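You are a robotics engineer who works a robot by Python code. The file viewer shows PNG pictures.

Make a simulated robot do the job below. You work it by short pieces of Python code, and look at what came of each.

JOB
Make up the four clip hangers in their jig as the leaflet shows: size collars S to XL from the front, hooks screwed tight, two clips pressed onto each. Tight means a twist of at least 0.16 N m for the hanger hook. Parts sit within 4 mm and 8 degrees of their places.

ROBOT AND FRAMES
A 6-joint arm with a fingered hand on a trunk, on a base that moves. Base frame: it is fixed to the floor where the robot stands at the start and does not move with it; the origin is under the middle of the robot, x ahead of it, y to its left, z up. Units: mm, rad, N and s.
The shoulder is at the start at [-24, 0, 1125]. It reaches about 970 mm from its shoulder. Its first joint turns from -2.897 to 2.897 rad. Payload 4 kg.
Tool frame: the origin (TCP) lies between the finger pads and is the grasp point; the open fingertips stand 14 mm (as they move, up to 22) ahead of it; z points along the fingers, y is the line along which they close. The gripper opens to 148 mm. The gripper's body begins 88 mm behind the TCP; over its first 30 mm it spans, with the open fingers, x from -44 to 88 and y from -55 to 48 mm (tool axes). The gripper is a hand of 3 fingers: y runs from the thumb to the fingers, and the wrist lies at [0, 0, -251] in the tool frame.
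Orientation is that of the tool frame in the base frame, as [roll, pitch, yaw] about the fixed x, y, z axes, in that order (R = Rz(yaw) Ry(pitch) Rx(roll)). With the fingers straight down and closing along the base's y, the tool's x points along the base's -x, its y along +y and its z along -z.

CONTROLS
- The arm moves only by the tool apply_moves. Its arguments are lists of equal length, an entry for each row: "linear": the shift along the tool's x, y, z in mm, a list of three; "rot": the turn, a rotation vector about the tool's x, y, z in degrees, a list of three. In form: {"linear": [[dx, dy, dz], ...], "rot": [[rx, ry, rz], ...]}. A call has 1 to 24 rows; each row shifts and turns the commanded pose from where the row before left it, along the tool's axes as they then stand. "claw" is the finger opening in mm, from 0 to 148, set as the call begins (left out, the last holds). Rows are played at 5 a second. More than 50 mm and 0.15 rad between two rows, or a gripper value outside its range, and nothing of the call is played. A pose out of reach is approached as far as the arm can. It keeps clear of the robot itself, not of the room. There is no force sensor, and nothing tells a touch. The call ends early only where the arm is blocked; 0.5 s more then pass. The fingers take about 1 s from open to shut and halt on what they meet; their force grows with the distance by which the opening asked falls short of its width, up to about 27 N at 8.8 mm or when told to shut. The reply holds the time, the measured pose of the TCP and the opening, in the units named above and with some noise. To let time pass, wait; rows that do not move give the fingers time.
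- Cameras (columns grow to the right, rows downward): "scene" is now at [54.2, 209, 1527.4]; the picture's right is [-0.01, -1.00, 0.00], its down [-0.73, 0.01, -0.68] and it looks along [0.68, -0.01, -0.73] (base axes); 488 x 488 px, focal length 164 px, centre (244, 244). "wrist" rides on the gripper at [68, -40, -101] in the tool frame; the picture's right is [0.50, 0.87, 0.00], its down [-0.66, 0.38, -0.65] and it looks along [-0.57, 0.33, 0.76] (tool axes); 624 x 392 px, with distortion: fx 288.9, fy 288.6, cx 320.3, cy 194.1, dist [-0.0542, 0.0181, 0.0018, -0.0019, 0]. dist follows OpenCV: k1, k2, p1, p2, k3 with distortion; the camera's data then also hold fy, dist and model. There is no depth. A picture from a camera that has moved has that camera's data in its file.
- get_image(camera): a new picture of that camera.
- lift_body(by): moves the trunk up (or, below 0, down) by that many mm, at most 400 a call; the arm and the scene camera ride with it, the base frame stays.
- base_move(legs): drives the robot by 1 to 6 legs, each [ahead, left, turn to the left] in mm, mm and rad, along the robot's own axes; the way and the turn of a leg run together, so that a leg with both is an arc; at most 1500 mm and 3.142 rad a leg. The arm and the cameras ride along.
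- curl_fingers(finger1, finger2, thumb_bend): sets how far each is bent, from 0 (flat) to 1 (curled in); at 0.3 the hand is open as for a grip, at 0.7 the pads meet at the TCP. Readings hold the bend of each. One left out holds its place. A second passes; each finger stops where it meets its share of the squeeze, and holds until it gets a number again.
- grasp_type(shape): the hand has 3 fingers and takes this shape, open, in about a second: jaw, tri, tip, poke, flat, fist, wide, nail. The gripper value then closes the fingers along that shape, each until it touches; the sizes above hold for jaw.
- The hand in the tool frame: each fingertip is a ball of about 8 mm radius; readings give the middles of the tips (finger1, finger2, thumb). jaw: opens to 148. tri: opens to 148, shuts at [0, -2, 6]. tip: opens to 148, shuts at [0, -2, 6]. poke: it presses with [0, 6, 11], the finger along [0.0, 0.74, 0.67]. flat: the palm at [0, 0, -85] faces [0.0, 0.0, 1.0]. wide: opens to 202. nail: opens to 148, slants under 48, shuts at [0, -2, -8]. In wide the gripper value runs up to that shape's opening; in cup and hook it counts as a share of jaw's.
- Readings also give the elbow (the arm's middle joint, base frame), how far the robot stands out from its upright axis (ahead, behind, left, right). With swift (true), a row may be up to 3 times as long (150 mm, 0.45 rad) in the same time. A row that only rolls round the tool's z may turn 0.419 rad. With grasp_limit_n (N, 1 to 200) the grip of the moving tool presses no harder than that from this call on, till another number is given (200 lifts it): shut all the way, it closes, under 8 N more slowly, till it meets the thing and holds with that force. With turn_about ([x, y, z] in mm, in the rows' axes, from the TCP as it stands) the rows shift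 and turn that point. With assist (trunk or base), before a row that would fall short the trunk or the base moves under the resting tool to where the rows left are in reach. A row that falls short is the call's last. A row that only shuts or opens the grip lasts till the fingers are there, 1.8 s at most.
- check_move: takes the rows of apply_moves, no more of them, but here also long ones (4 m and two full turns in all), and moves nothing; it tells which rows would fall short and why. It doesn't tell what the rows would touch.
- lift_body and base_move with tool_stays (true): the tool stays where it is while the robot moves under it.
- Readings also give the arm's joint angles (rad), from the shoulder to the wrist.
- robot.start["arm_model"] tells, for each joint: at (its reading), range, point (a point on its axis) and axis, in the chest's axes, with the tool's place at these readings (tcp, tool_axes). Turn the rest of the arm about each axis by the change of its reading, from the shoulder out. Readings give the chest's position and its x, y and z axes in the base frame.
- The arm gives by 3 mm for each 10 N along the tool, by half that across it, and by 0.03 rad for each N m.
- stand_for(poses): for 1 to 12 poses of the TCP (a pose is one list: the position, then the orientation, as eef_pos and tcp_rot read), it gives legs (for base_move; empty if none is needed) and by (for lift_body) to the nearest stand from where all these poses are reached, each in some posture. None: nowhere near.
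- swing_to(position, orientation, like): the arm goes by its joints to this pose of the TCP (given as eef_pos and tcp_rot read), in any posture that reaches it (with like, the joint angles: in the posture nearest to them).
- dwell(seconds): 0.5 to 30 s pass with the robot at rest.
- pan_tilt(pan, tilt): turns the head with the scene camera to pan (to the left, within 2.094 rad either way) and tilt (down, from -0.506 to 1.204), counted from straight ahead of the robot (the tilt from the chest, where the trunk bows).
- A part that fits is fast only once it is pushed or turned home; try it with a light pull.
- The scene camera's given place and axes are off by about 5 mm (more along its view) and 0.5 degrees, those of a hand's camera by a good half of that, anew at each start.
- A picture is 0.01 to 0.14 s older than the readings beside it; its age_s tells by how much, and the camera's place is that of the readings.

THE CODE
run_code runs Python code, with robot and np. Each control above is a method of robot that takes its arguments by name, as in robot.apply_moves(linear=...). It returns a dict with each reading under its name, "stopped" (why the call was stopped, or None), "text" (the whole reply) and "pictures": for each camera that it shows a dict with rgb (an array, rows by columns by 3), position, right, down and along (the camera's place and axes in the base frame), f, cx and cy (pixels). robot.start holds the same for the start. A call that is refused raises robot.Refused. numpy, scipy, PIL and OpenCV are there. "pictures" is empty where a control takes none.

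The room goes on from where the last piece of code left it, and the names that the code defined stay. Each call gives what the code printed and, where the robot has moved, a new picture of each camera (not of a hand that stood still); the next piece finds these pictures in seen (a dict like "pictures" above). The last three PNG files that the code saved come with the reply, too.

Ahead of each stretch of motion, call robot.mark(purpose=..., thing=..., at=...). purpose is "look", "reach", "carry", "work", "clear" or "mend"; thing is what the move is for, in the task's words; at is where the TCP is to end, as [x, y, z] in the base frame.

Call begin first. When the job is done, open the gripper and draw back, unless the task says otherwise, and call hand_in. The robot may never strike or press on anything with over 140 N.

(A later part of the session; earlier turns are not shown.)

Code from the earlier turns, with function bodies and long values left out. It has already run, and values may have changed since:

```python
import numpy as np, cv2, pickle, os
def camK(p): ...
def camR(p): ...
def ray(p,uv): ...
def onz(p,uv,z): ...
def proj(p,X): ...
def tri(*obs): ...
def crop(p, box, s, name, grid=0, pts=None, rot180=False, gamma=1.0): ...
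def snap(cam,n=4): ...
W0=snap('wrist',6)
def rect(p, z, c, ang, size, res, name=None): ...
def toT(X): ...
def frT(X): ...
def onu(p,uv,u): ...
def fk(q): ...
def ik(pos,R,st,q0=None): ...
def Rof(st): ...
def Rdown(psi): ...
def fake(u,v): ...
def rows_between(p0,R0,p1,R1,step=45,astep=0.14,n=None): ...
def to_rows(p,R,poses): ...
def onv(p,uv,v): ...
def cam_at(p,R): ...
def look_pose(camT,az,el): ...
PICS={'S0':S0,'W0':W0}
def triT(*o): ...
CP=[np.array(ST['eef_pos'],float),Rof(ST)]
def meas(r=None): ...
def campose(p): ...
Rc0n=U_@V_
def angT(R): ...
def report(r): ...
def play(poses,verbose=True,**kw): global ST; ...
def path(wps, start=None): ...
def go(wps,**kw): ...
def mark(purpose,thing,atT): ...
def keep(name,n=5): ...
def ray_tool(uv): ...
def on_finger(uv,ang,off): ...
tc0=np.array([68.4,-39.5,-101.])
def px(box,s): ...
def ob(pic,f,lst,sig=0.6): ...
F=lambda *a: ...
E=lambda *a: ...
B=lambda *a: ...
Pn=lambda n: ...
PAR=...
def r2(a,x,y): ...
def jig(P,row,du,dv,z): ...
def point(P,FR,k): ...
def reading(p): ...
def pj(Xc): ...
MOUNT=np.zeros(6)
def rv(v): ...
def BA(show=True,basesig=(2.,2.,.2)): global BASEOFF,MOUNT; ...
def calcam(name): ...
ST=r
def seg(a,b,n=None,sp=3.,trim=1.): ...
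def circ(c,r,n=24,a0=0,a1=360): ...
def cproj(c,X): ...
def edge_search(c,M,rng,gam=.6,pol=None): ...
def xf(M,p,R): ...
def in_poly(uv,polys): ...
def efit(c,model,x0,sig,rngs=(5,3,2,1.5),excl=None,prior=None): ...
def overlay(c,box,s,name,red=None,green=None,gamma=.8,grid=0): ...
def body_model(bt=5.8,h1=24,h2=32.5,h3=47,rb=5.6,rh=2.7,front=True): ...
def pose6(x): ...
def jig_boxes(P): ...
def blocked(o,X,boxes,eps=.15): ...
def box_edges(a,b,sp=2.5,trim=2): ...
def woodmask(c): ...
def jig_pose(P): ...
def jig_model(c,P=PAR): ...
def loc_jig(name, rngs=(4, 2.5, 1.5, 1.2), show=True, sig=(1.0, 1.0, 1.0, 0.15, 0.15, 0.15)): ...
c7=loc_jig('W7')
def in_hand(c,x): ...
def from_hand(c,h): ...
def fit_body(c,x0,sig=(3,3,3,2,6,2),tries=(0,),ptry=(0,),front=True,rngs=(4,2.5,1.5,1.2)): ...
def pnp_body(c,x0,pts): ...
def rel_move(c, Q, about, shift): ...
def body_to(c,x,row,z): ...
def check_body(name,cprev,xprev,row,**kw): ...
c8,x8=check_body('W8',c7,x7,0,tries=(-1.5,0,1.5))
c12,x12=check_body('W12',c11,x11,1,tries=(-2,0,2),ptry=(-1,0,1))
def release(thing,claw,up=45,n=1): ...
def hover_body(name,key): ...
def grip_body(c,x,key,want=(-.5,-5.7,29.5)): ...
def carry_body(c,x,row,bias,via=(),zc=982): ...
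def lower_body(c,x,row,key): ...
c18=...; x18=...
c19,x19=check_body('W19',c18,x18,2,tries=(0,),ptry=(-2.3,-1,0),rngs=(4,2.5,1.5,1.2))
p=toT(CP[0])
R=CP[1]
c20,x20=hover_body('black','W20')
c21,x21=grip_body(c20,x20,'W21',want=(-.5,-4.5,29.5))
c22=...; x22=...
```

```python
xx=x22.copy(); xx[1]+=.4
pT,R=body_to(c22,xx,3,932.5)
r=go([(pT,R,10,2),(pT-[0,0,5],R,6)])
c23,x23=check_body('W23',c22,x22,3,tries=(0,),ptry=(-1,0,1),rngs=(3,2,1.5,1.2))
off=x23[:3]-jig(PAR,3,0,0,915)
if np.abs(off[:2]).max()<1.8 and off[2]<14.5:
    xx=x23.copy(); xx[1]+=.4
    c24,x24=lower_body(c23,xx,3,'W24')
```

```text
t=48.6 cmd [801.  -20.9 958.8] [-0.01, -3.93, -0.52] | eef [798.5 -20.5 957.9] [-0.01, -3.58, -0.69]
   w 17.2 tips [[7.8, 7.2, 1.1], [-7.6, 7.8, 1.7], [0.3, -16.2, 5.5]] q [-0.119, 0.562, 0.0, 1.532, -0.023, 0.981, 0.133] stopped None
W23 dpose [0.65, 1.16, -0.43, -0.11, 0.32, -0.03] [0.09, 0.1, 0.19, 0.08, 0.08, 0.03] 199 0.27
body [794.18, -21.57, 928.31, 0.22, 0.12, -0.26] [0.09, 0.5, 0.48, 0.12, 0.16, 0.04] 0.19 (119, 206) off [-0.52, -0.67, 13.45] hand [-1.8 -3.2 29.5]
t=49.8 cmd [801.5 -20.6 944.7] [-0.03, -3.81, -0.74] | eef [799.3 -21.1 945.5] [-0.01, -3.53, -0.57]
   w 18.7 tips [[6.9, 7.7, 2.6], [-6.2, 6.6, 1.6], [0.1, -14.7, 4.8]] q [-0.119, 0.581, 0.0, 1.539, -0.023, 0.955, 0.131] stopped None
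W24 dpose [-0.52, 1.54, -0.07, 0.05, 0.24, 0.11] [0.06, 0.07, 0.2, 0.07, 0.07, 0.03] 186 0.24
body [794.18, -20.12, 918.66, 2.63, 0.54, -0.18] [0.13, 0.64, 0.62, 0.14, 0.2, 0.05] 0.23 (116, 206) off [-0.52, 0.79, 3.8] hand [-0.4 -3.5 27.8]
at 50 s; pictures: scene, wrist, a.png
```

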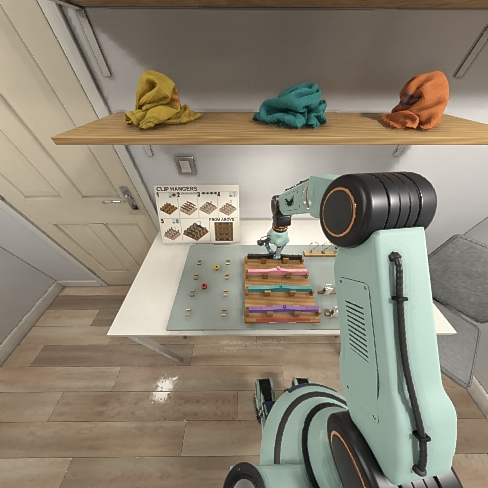

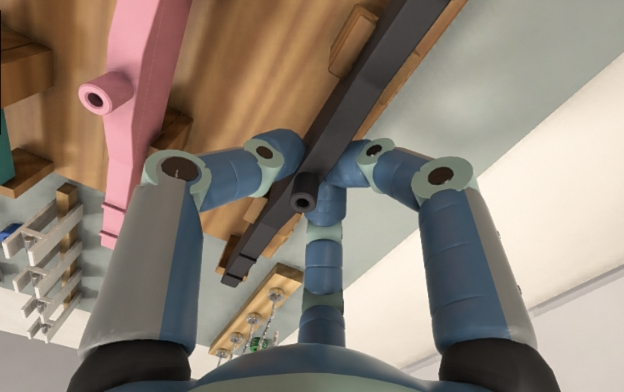

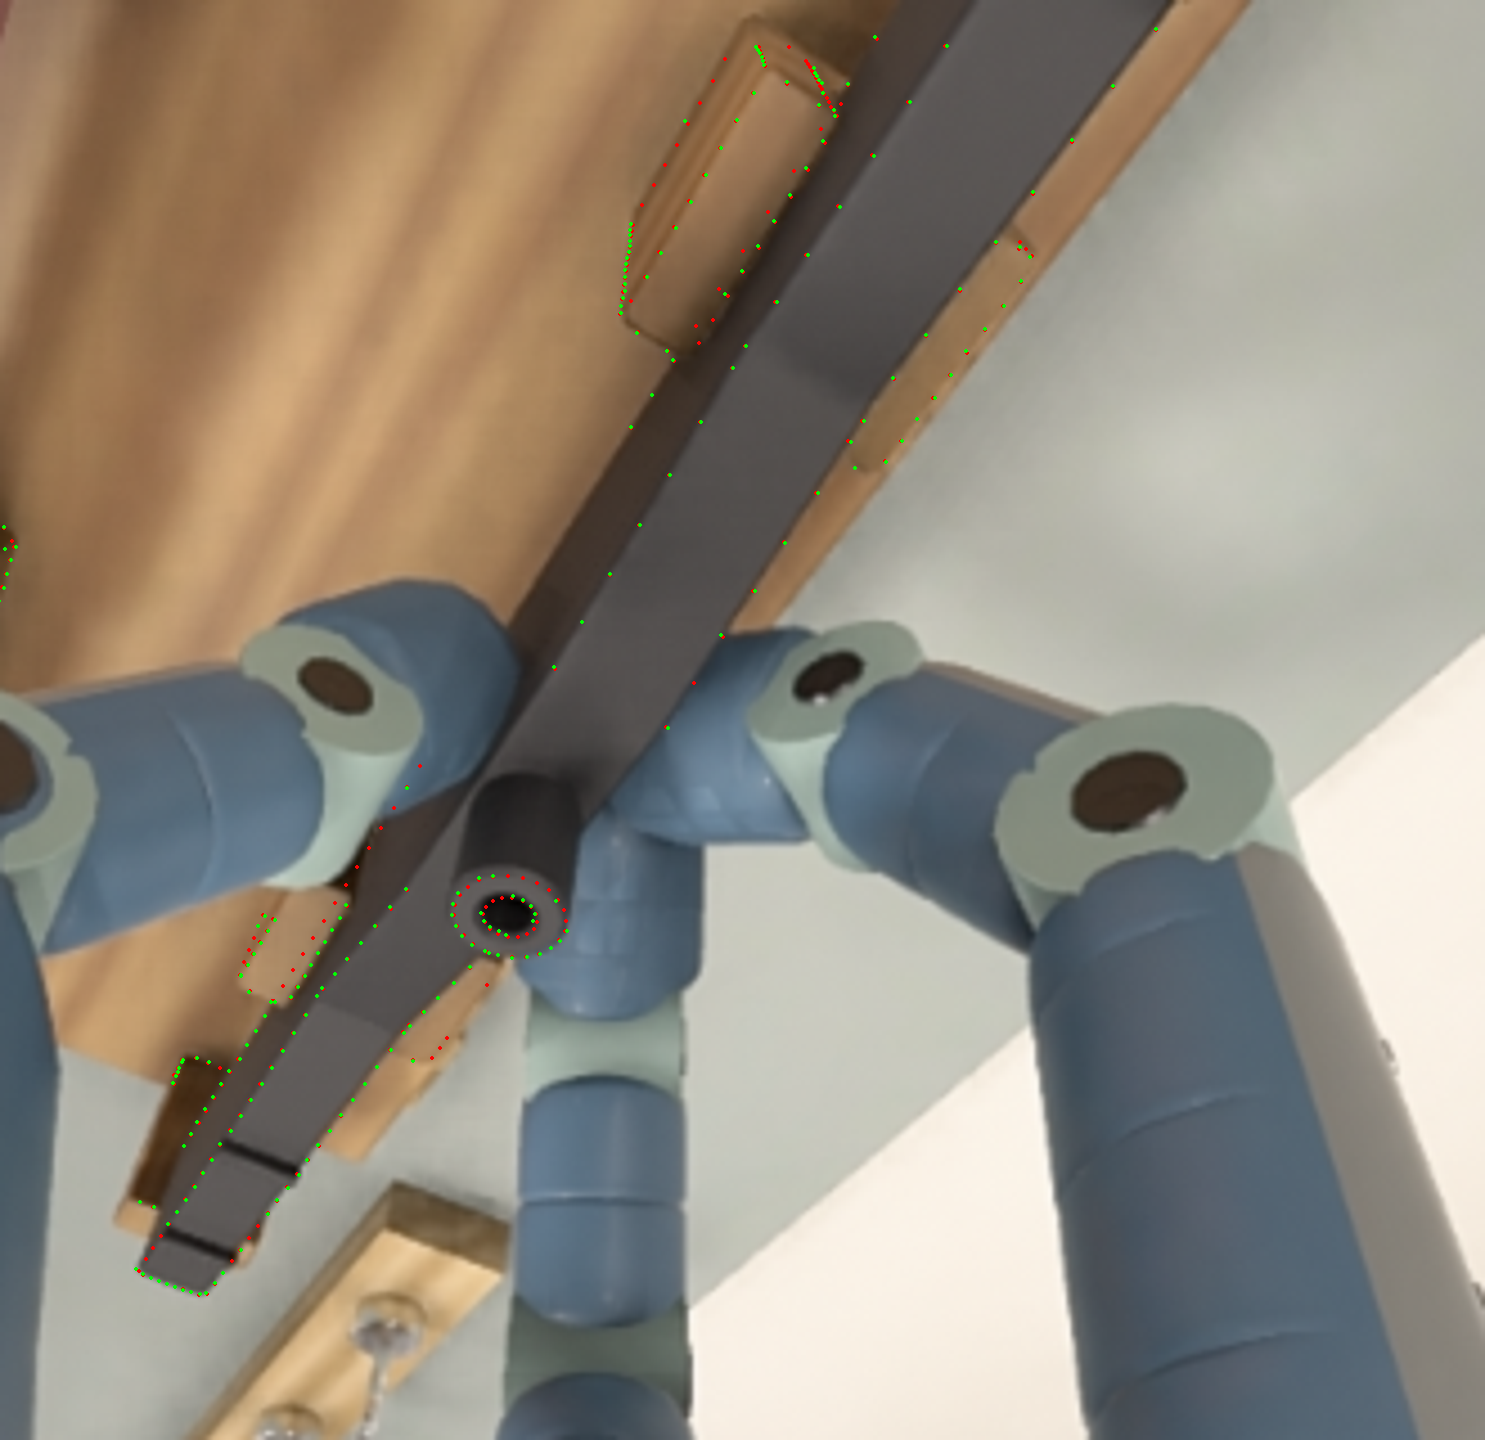

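```python
mark('mend','black hanger body',toT(CP[0])+[0,-2,0])
p=toT(CP[0]); R=CP[1]
r=go([(p+[.2,-1,3],R,10,1),(p+[.3,-2.1,3],R,10,1),(p+[.3,-1.7,-.8],R,10,2)])
c25,x25=check_body('W25',c24,x24,3,tries=(0,),ptry=(-2.6,-1,0),rngs=(4,2.5,1.5,1.2))
```

```text
t=50.9 cmd [801.8 -22.3 943.9] [-0.03, -3.81, -0.74] | eef [799.2 -21.9 943.7] [-0.01, -3.7, -0.57]
   w 19.1 tips [[6.1, 7.4, 2.4], [-6.2, 6.6, 1.6], [0.1, -14.7, 4.8]] q [-0.115, 0.585, 0.0, 1.538, -0.023, 0.953, 0.129] stopped None
W25 dpose [-0.21, 0.59, 2.22, 0.29, 0.02, 0.08] [0.06, 0.09, 0.27, 0.1, 0.07, 0.03] 159 0.24
body [794.18, -21.83, 917.45, 0.71, 0.75, -0.03] [0.11, 0.58, 0.56, 0.13, 0.18, 0.04] 0.2 (121, 206) off [-0.51, -0.93, 2.59] hand [-1.  -3.7 27.8]
at 51 s; pictures: scene, wrist, a.png
```

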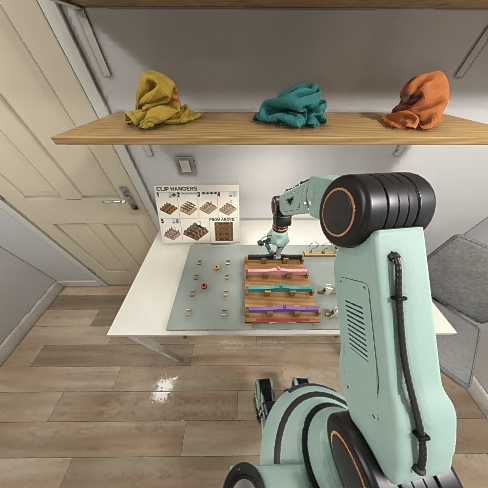

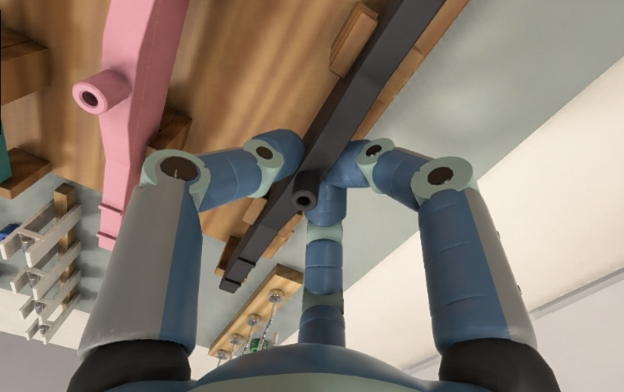

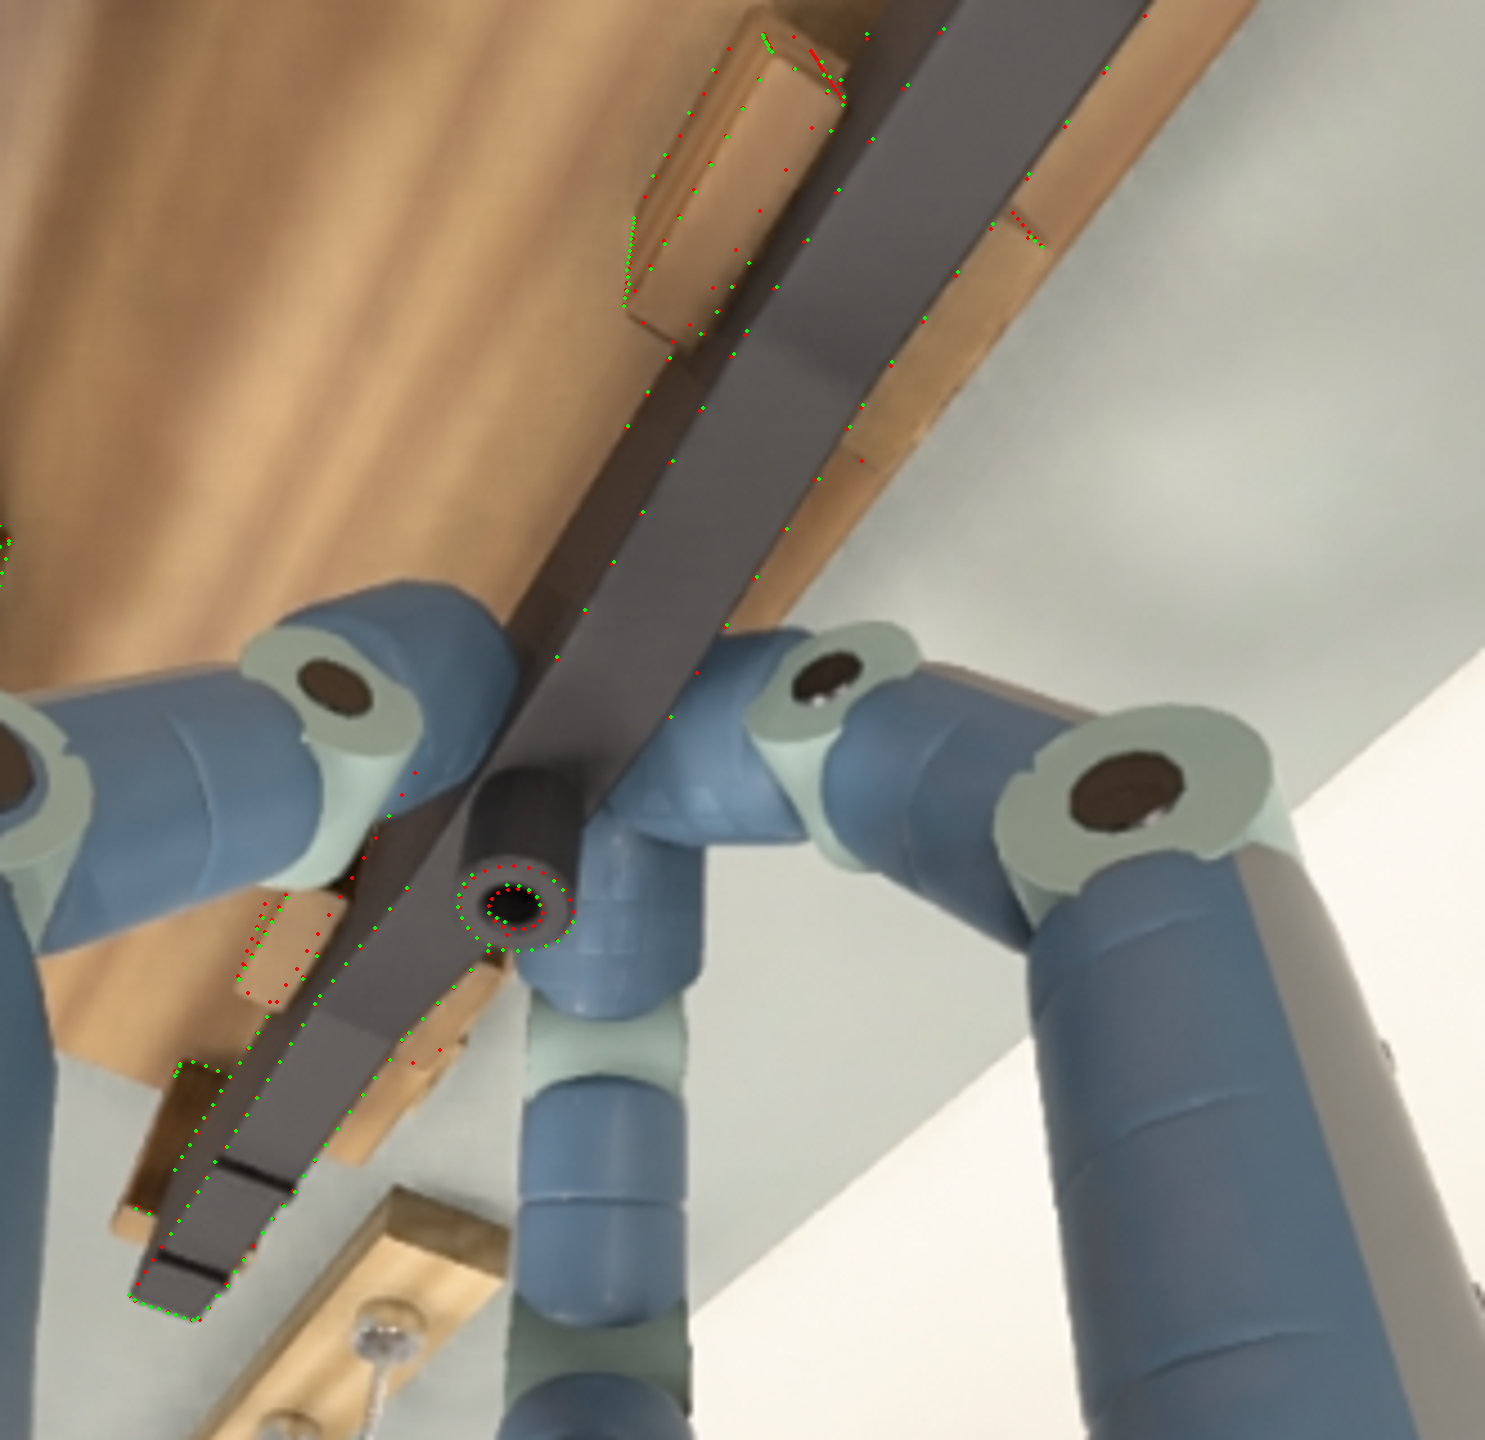

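```python
crop(c22,(190,240,320,370),10,'a.png',grid=10)
crop(c7,(340,290,460,392),11,'b.png',grid=10)
crop(c12,(320,270,440,380),11,'c.png',grid=10)
```

```text
at 51 s; pictures: a.png, b.png, c.png
```

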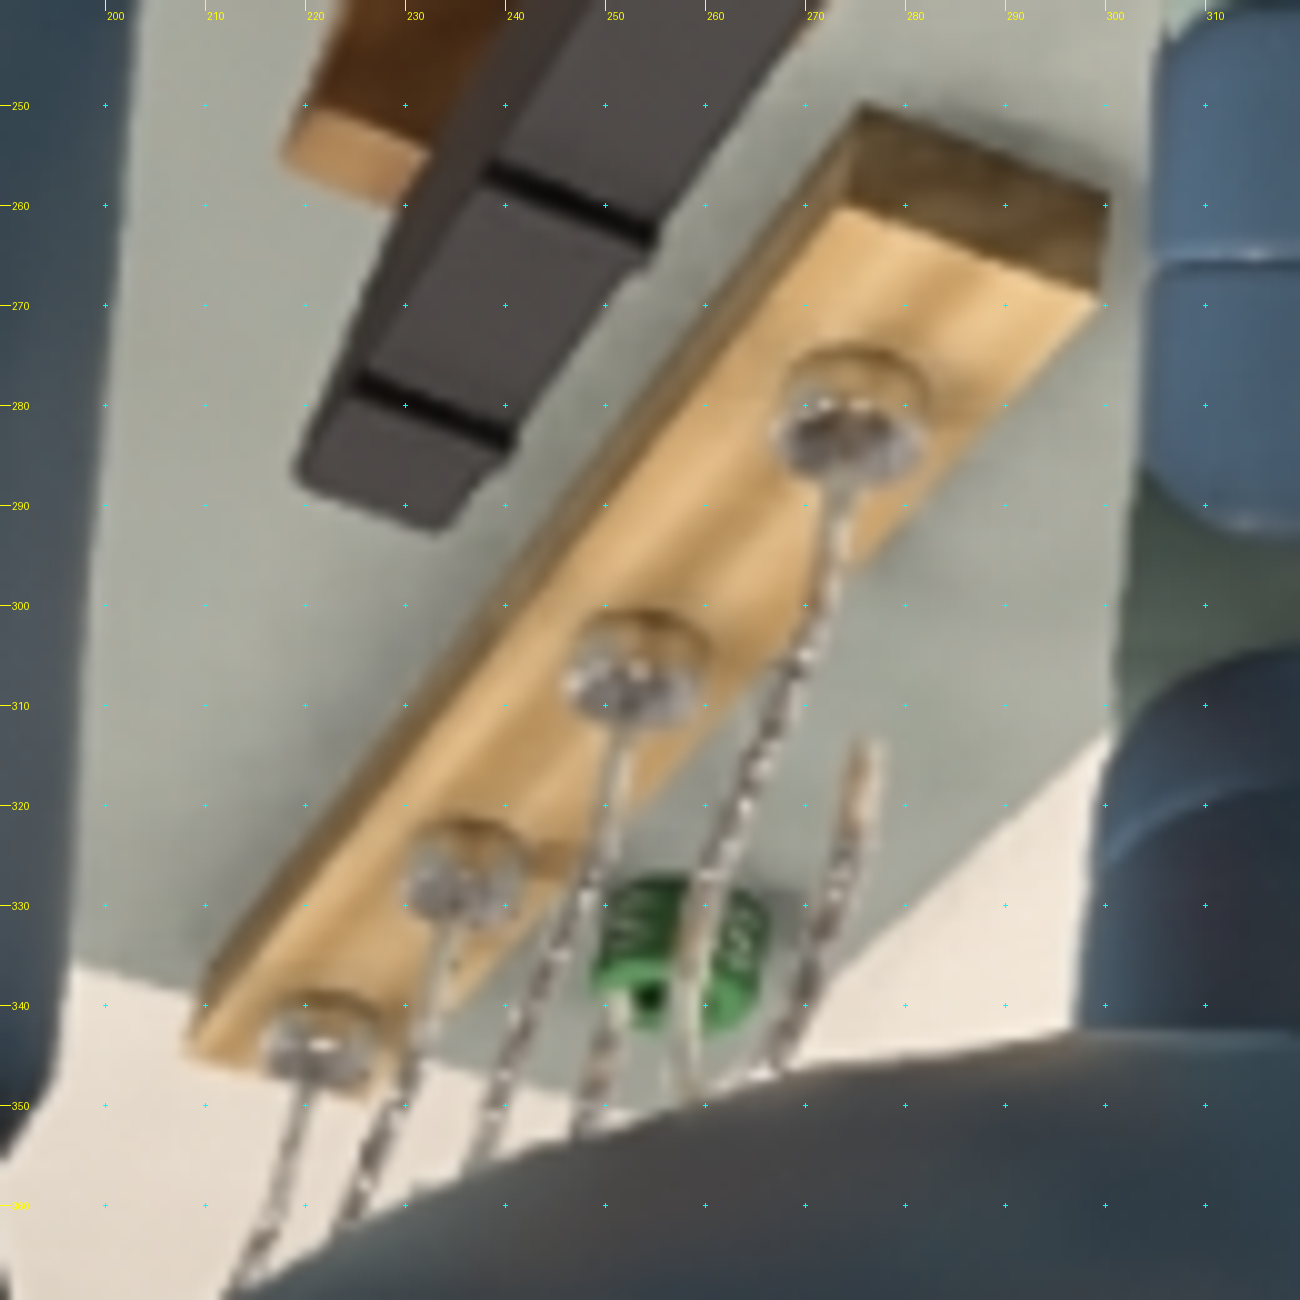

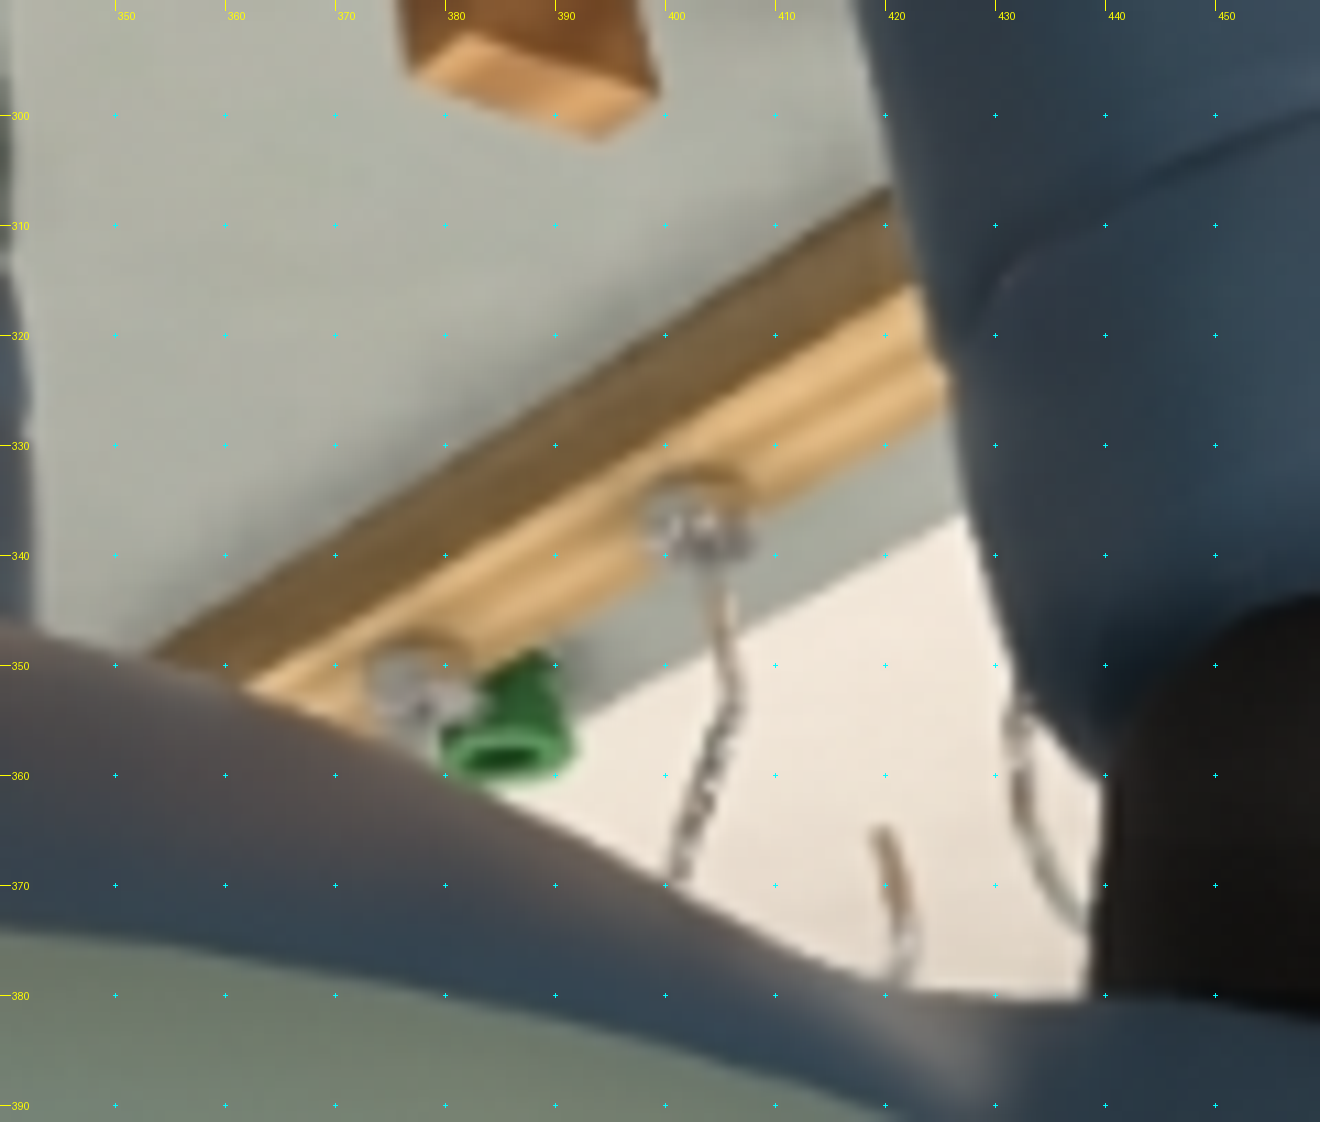

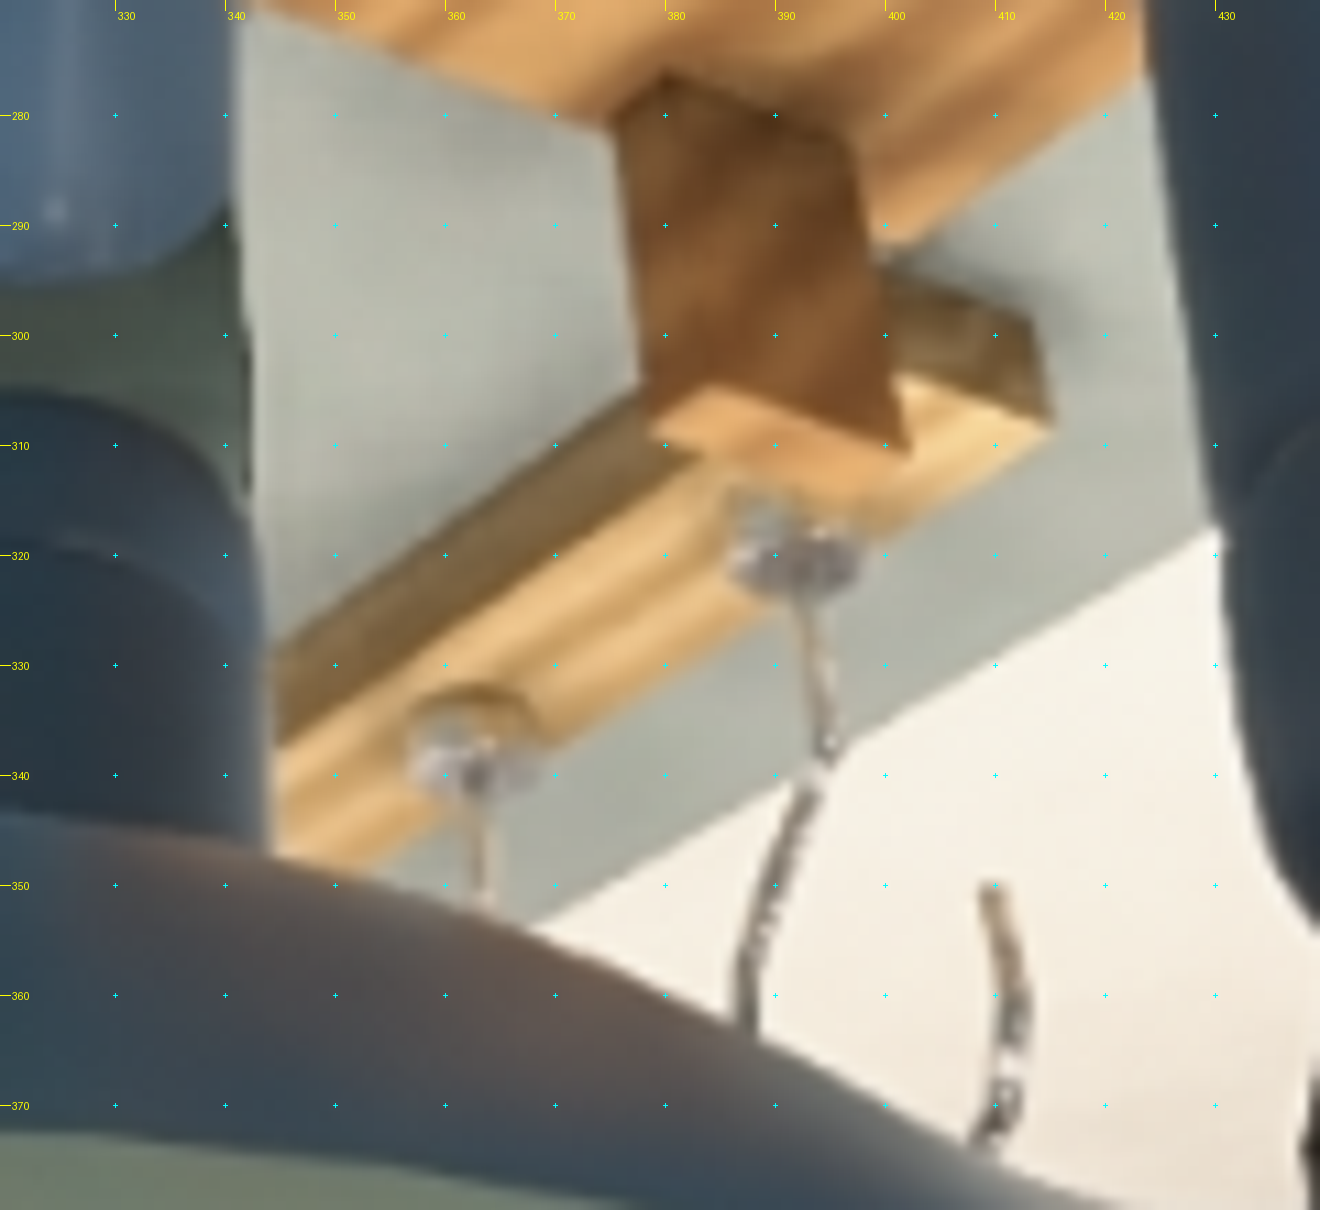

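```python
fa=px((190,240),10); fb=px((340,290),11); fc=px((320,270),11)
print('nut0 top',tri((c22,fa(848,440)),(c12,fc(797,567))))
print('nut1 top',tri((c22,fa(632,690)),(c12,fc(477,770)),(c7,fb(703,537))))
print('nut2 top',tri((c22,fa(462,892)),(c7,fb(424,705))))
print('nut3 top',onz(c22,fa(320,1053),893))
print('green top',tri((c22,fa(676,997)),(c7,fb(508,755))))
print('rack back top',tri((c22,fa(1100,293)),(c12,fc(1056,428))),'bottom',tri((c22,fa(1110,190)),(c12,fc(1033,318))))
print('rack front',onz(c22,fa(860,100),872.5),onz(c22,fa(845,207),885),onz(c22,fa(185,1052),885))
print('tip0',tri((c22,fa(866,742)),(c12,fc(992,888))))
print('kink0',tri((c22,fa(818,630)),(c12,fc(829,750))))
print('blue',tri((c7,px((190,0),5)(250,1480)),(c8,px((190,0),4.5)(201,1355))), onz(c7,px((190,0),5)(250,1480),885.5))
crop(PICS['W0'],(0,190,70,280),12,'a.png',grid=10)
S=snap('scene',10); PICS['S25']=S
crop(S,(290,225,360,270),18,'b.png',grid=5)
crop(c19,(0,170,130,345),7,'c.png',grid=10)
```

```text
nut0 top (array([ 852.7, -213.7,  893.5]), [0.8, 0.8])
nut1 top (array([ 852.5, -277.4,  893.1]), [0.5, 0.7, 0.4])
nut2 top (array([ 852.6, -341.5,  893.4]), [0.9, 0.9])
nut3 top [ 851.7 -402.4  893. ]
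green top (array([ 893.6, -371.1,  885.4]), [0.2, 0.2])
rack back top (array([ 867.6, -184.5,  886.2]), [0.6, 0.6]) bottom (array([ 867.1, -183.8,  873.1]), [0.4, 0.4])
rack front [ 837.9 -184.8  872.5] [ 839.1 -186.3  885. ] [ 837.8 -435.6  885. ]
tip0 (array([ 853.2, -193.9,  936.1]), [0.3, 0.3])
kink0 (array([ 853.5, -214.5,  914.5]), [0.1, 0.1])
blue (array([ 599.1, -303. ,  878.1]), [0.1, 0.1]) [ 596.1 -289.7  885.5]
at 51 s; pictures: a.png, b.png, c.png
```

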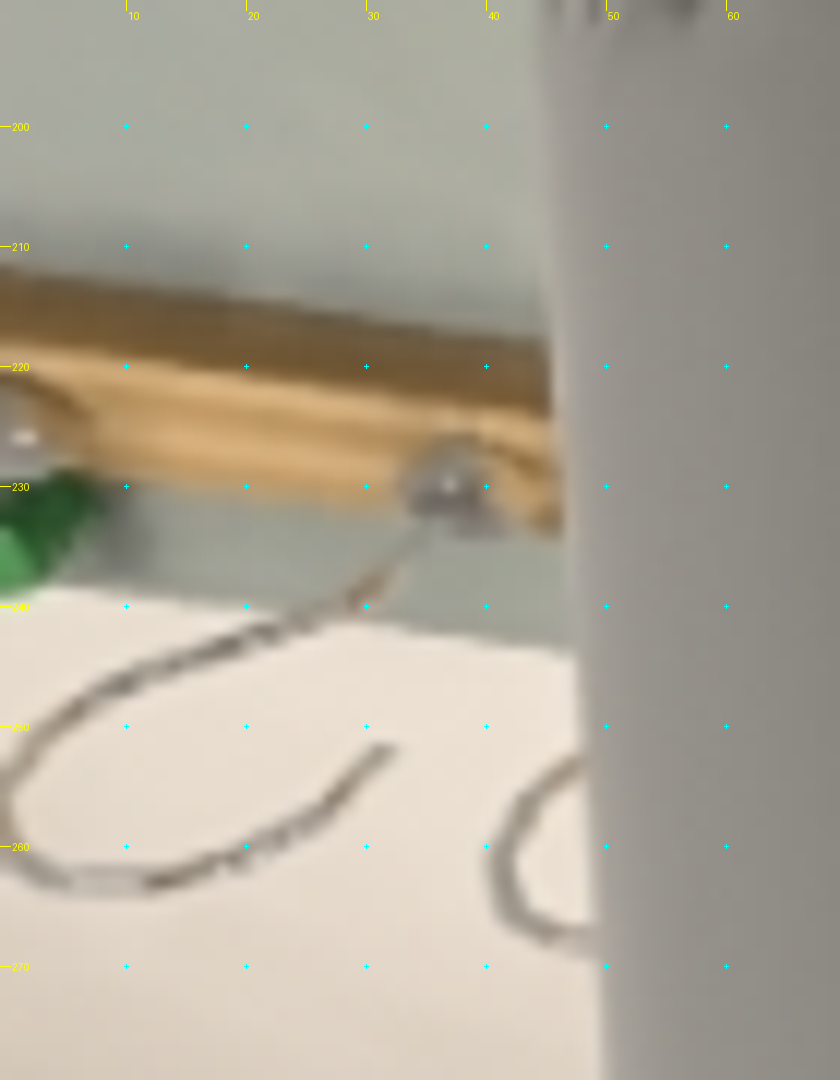

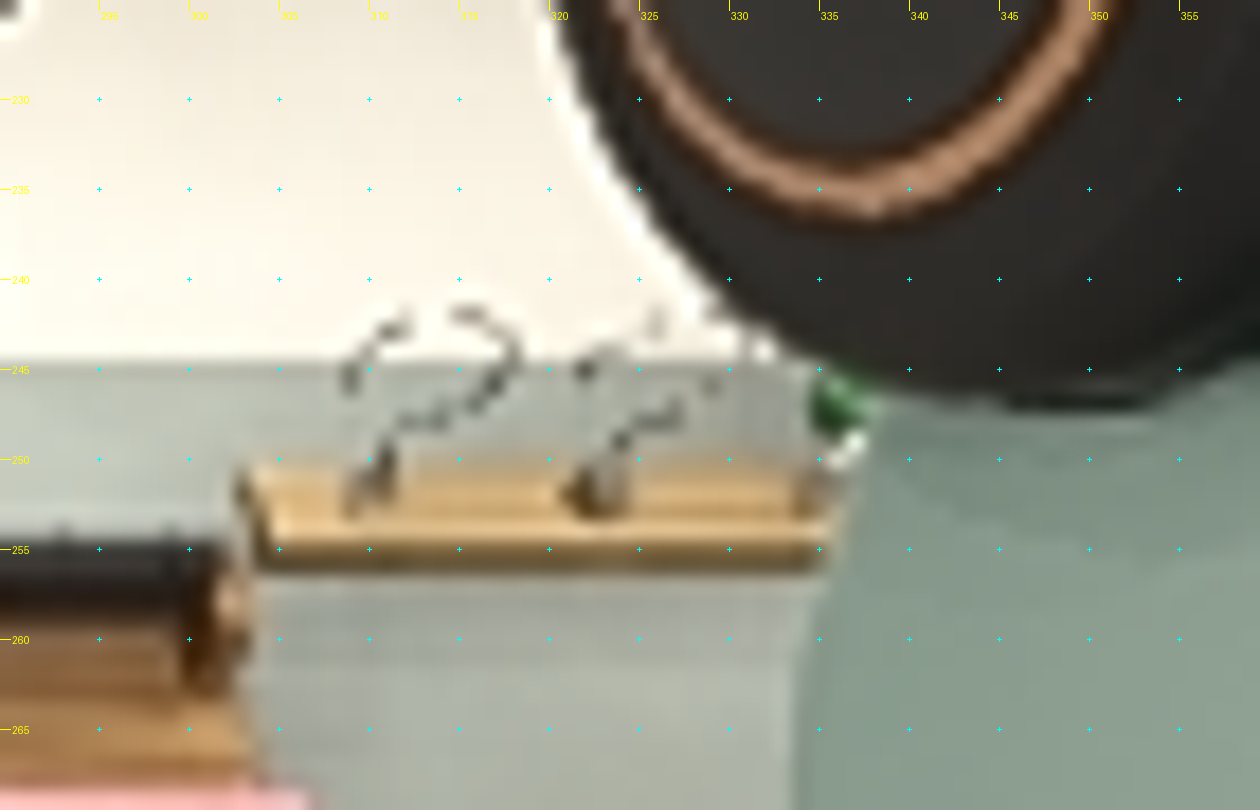

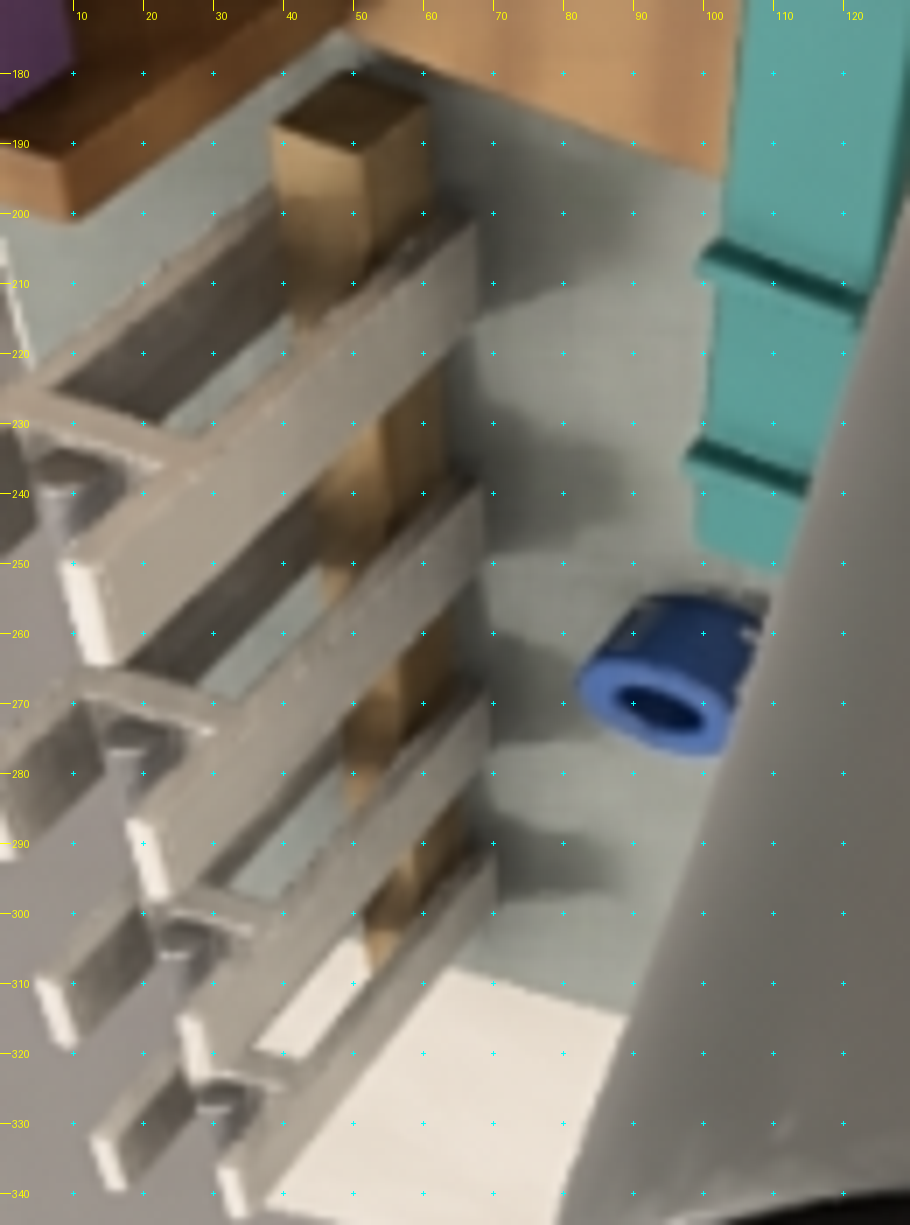

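```python
def ray_tool(uv):
    c=dict(W0); c['position']=tc0+MOUNT[:3]; c['right'],c['down'],c['along']=(rv(MOUNT[3:])@Rc0n).T; return ray(c,uv)
for nm,d,m in [('148',(517.5,86),(537,156.5)),('70',(445.5,111.7),(514,157)),('44',(415,124.5),(482,162)),('18',(373.5,148.5),(439,175.5))]:
    print(nm,[ (on_finger(d,30,o),on_finger(m,30,o+2)) for o in (8,9.5)])
crop(c20,(340,90,624,392),4,'a.png',grid=10)
crop(c23,(0,170,110,350),7,'b.png',grid=10)
crop(c8,(190,220,320,370),8,'c.png',grid=10)
```

```text
148 [(array([ 78.2, -13.4]), array([ 65.9, -47.6])), (array([ 77.3, -15.7]), array([ 65.2, -49. ]))]
70 [(array([56.1, -9.1]), array([ 61.9, -44.8])), (array([ 55.7, -11.5]), array([ 61.3, -46.4]))]
44 [(array([45. , -8.2]), array([ 55.2, -42.2])), (array([ 44.9, -10.6]), array([ 54.8, -43.8]))]
18 [(array([ 28., -11.]), array([ 44.1, -40.7])), (array([ 28.3, -13.3]), array([ 43.9, -42.3]))]
at 51 s; pictures: a.png, b.png, c.png
```

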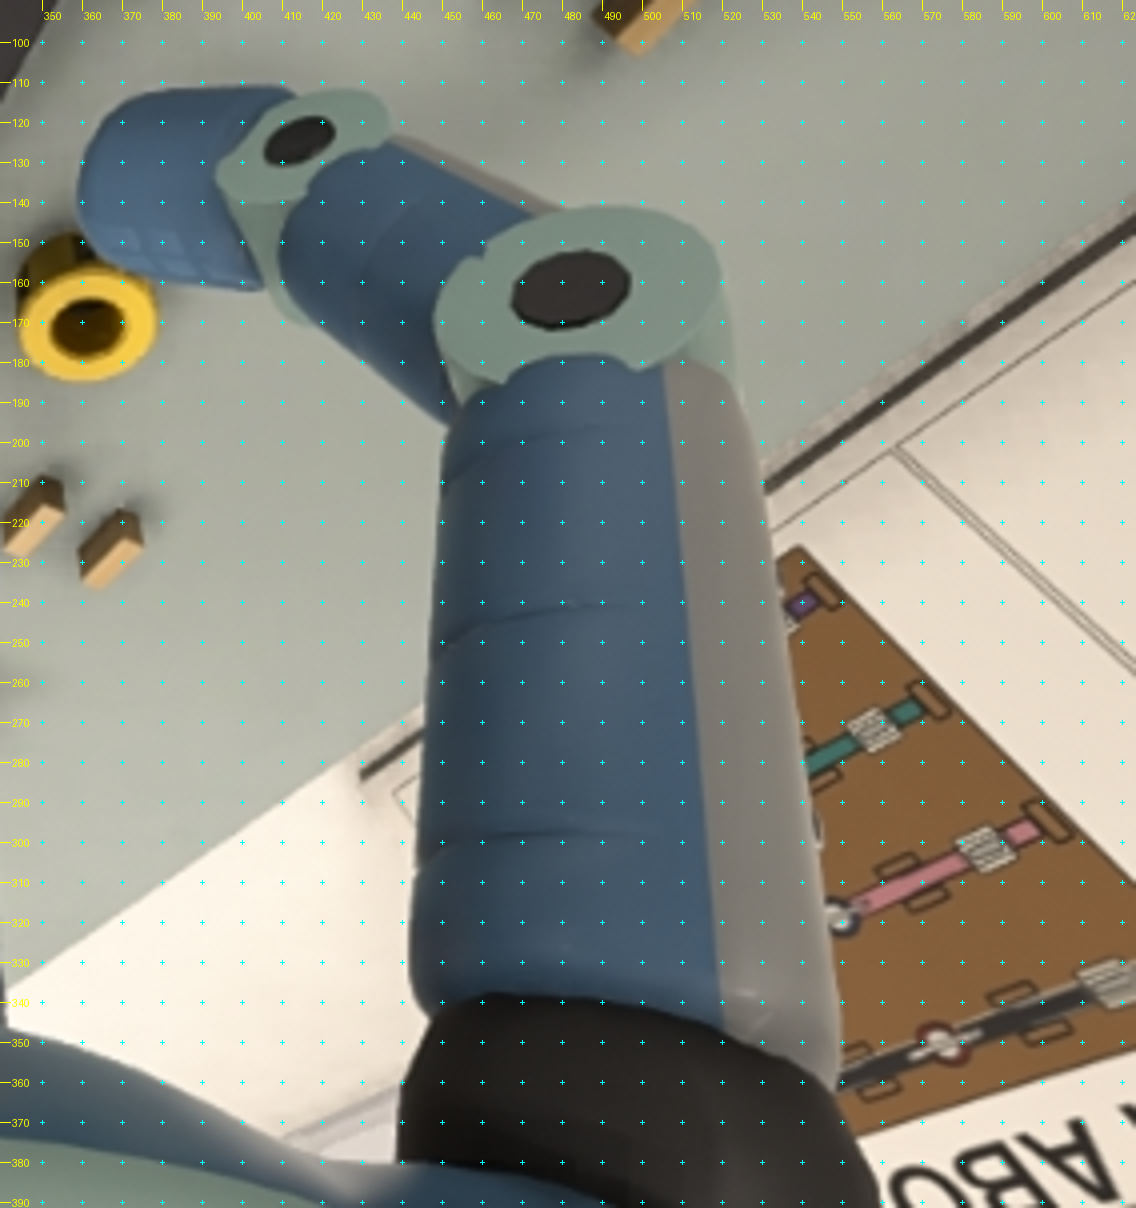

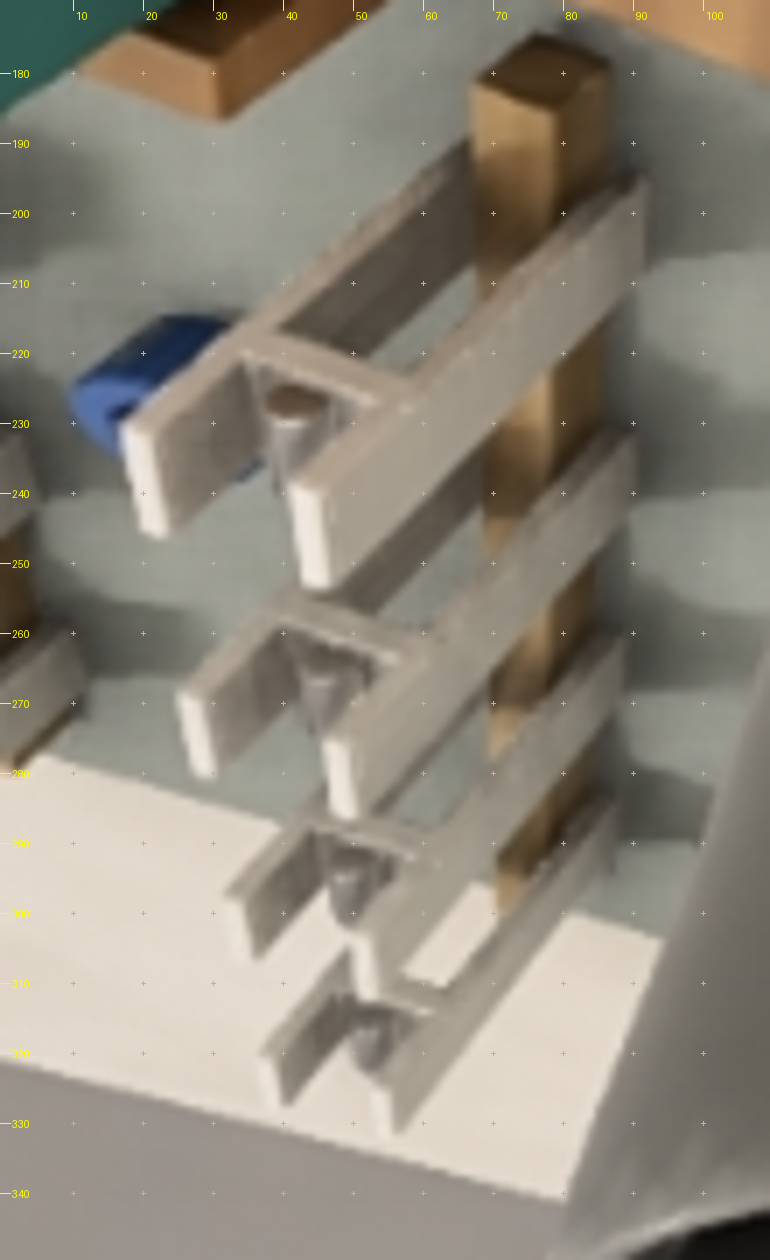

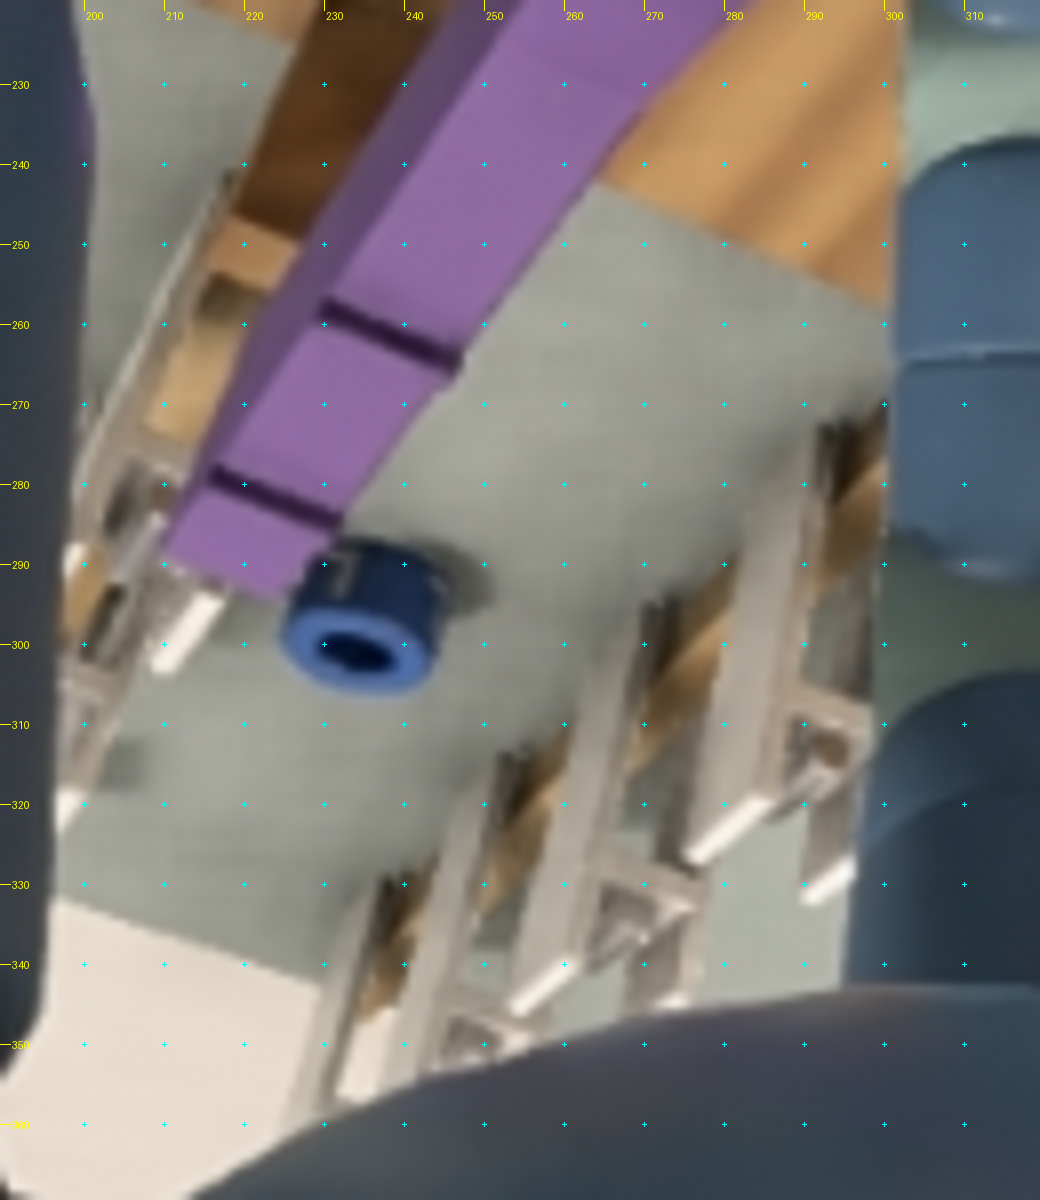

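```python
f7=px((0,170),7); f8=px((190,220),8)
print('c0 back plate +v',tri((c23,f7(308,487)),(c19,f7(76,568)),(c8,f8(850,868))),'-v',tri((c23,f7(318,585)),(c19,f7(100,660))))
print('c0 front plate +v',tri((c23,f7(135,428)),(c8,f8(765,802))),'-v',tri((c23,f7(155,533)),(c8,f8(693,860))))
print('c1 front plate +v',tri((c23,f7(190,693)),(c8,f8(570,965))),'-v',tri((c23,f7(205,773)),(c8,f8(515,1010))))
print('c1 back +v',tri((c23,f7(338,740)),(c19,f7(141,820))),'c2',tri((c23,f7(362,932)),(c19,f7(190,1017))),'c3',tri((c23,f7(383,1085)),(c19,f7(228,1165))))
print('blue',tri((c8,f8(357,652)),(c19,f7(659,708)),(c7,px((190,0),5)(250,1480))))
print('rail',tri((c23,f7(553,108)),(c19,f7(362,153))),tri((c23,f7(471,82)),(c19,f7(272,122))),tri((c23,f7(612,65)),(c19,f7(430,100))))
print('bridge',tri((c23,f7(405,405)),(c19,f7(190,462))), 'bottom',tri((c23,f7(650,175)),(c19,f7(478,222))))
print('front row back plate',onz(c8,f8(210,600),934),onz(c8,f8(160,668),934), 'front plate',onz(c8,f8(78,550),934))
```

```text
c0 back plate +v (array([ 629.9, -161.3,  954. ]), [41.1, 40.0, 3.9]) -v (array([1013.2,  720.9, 1359.6]), [32.3, 32.3])
c0 front plate +v (array([ 635.7, -208.6,  929.2]), [0.1, 0.1]) -v (array([ 635.6, -229.7,  929.1]), [0.2, 0.2])
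c1 front plate +v (array([ 635.1, -268.9,  929.1]), [0.3, 0.3]) -v (array([ 635.1, -289.8,  929.1]), [0.1, 0.1])
c1 back +v (array([ 996.1,  767. , 1341.1]), [33.7, 33.7]) c2 (array([ 967.2,  807.6, 1309.4]), [35.4, 35.4]) c3 (array([ 982.9,  981. , 1325.3]), [35.5, 35.5])
blue (array([ 596.6, -290.6,  885.3]), [0.3, 0.4, 0.5])
rail (array([1061.2,  700.8, 1524.5]), [30.1, 30.1]) (array([1102.1,  730.4, 1544.2]), [29.0, 29.0]) (array([1097.3,  774.3, 1607.5]), [28.9, 28.9])
bridge (array([1049.3,  753.6, 1437.3]), [30.3, 30.3]) bottom (array([1035.5,  730.2, 1535.4]), [31.3, 31.3])
front row back plate [ 561.9 -199.4  934. ] [ 561.6 -218.1  934. ] front plate [ 546.5 -199.1  934. ]
at 51 s; pictures: none, as the robot has not moved
```

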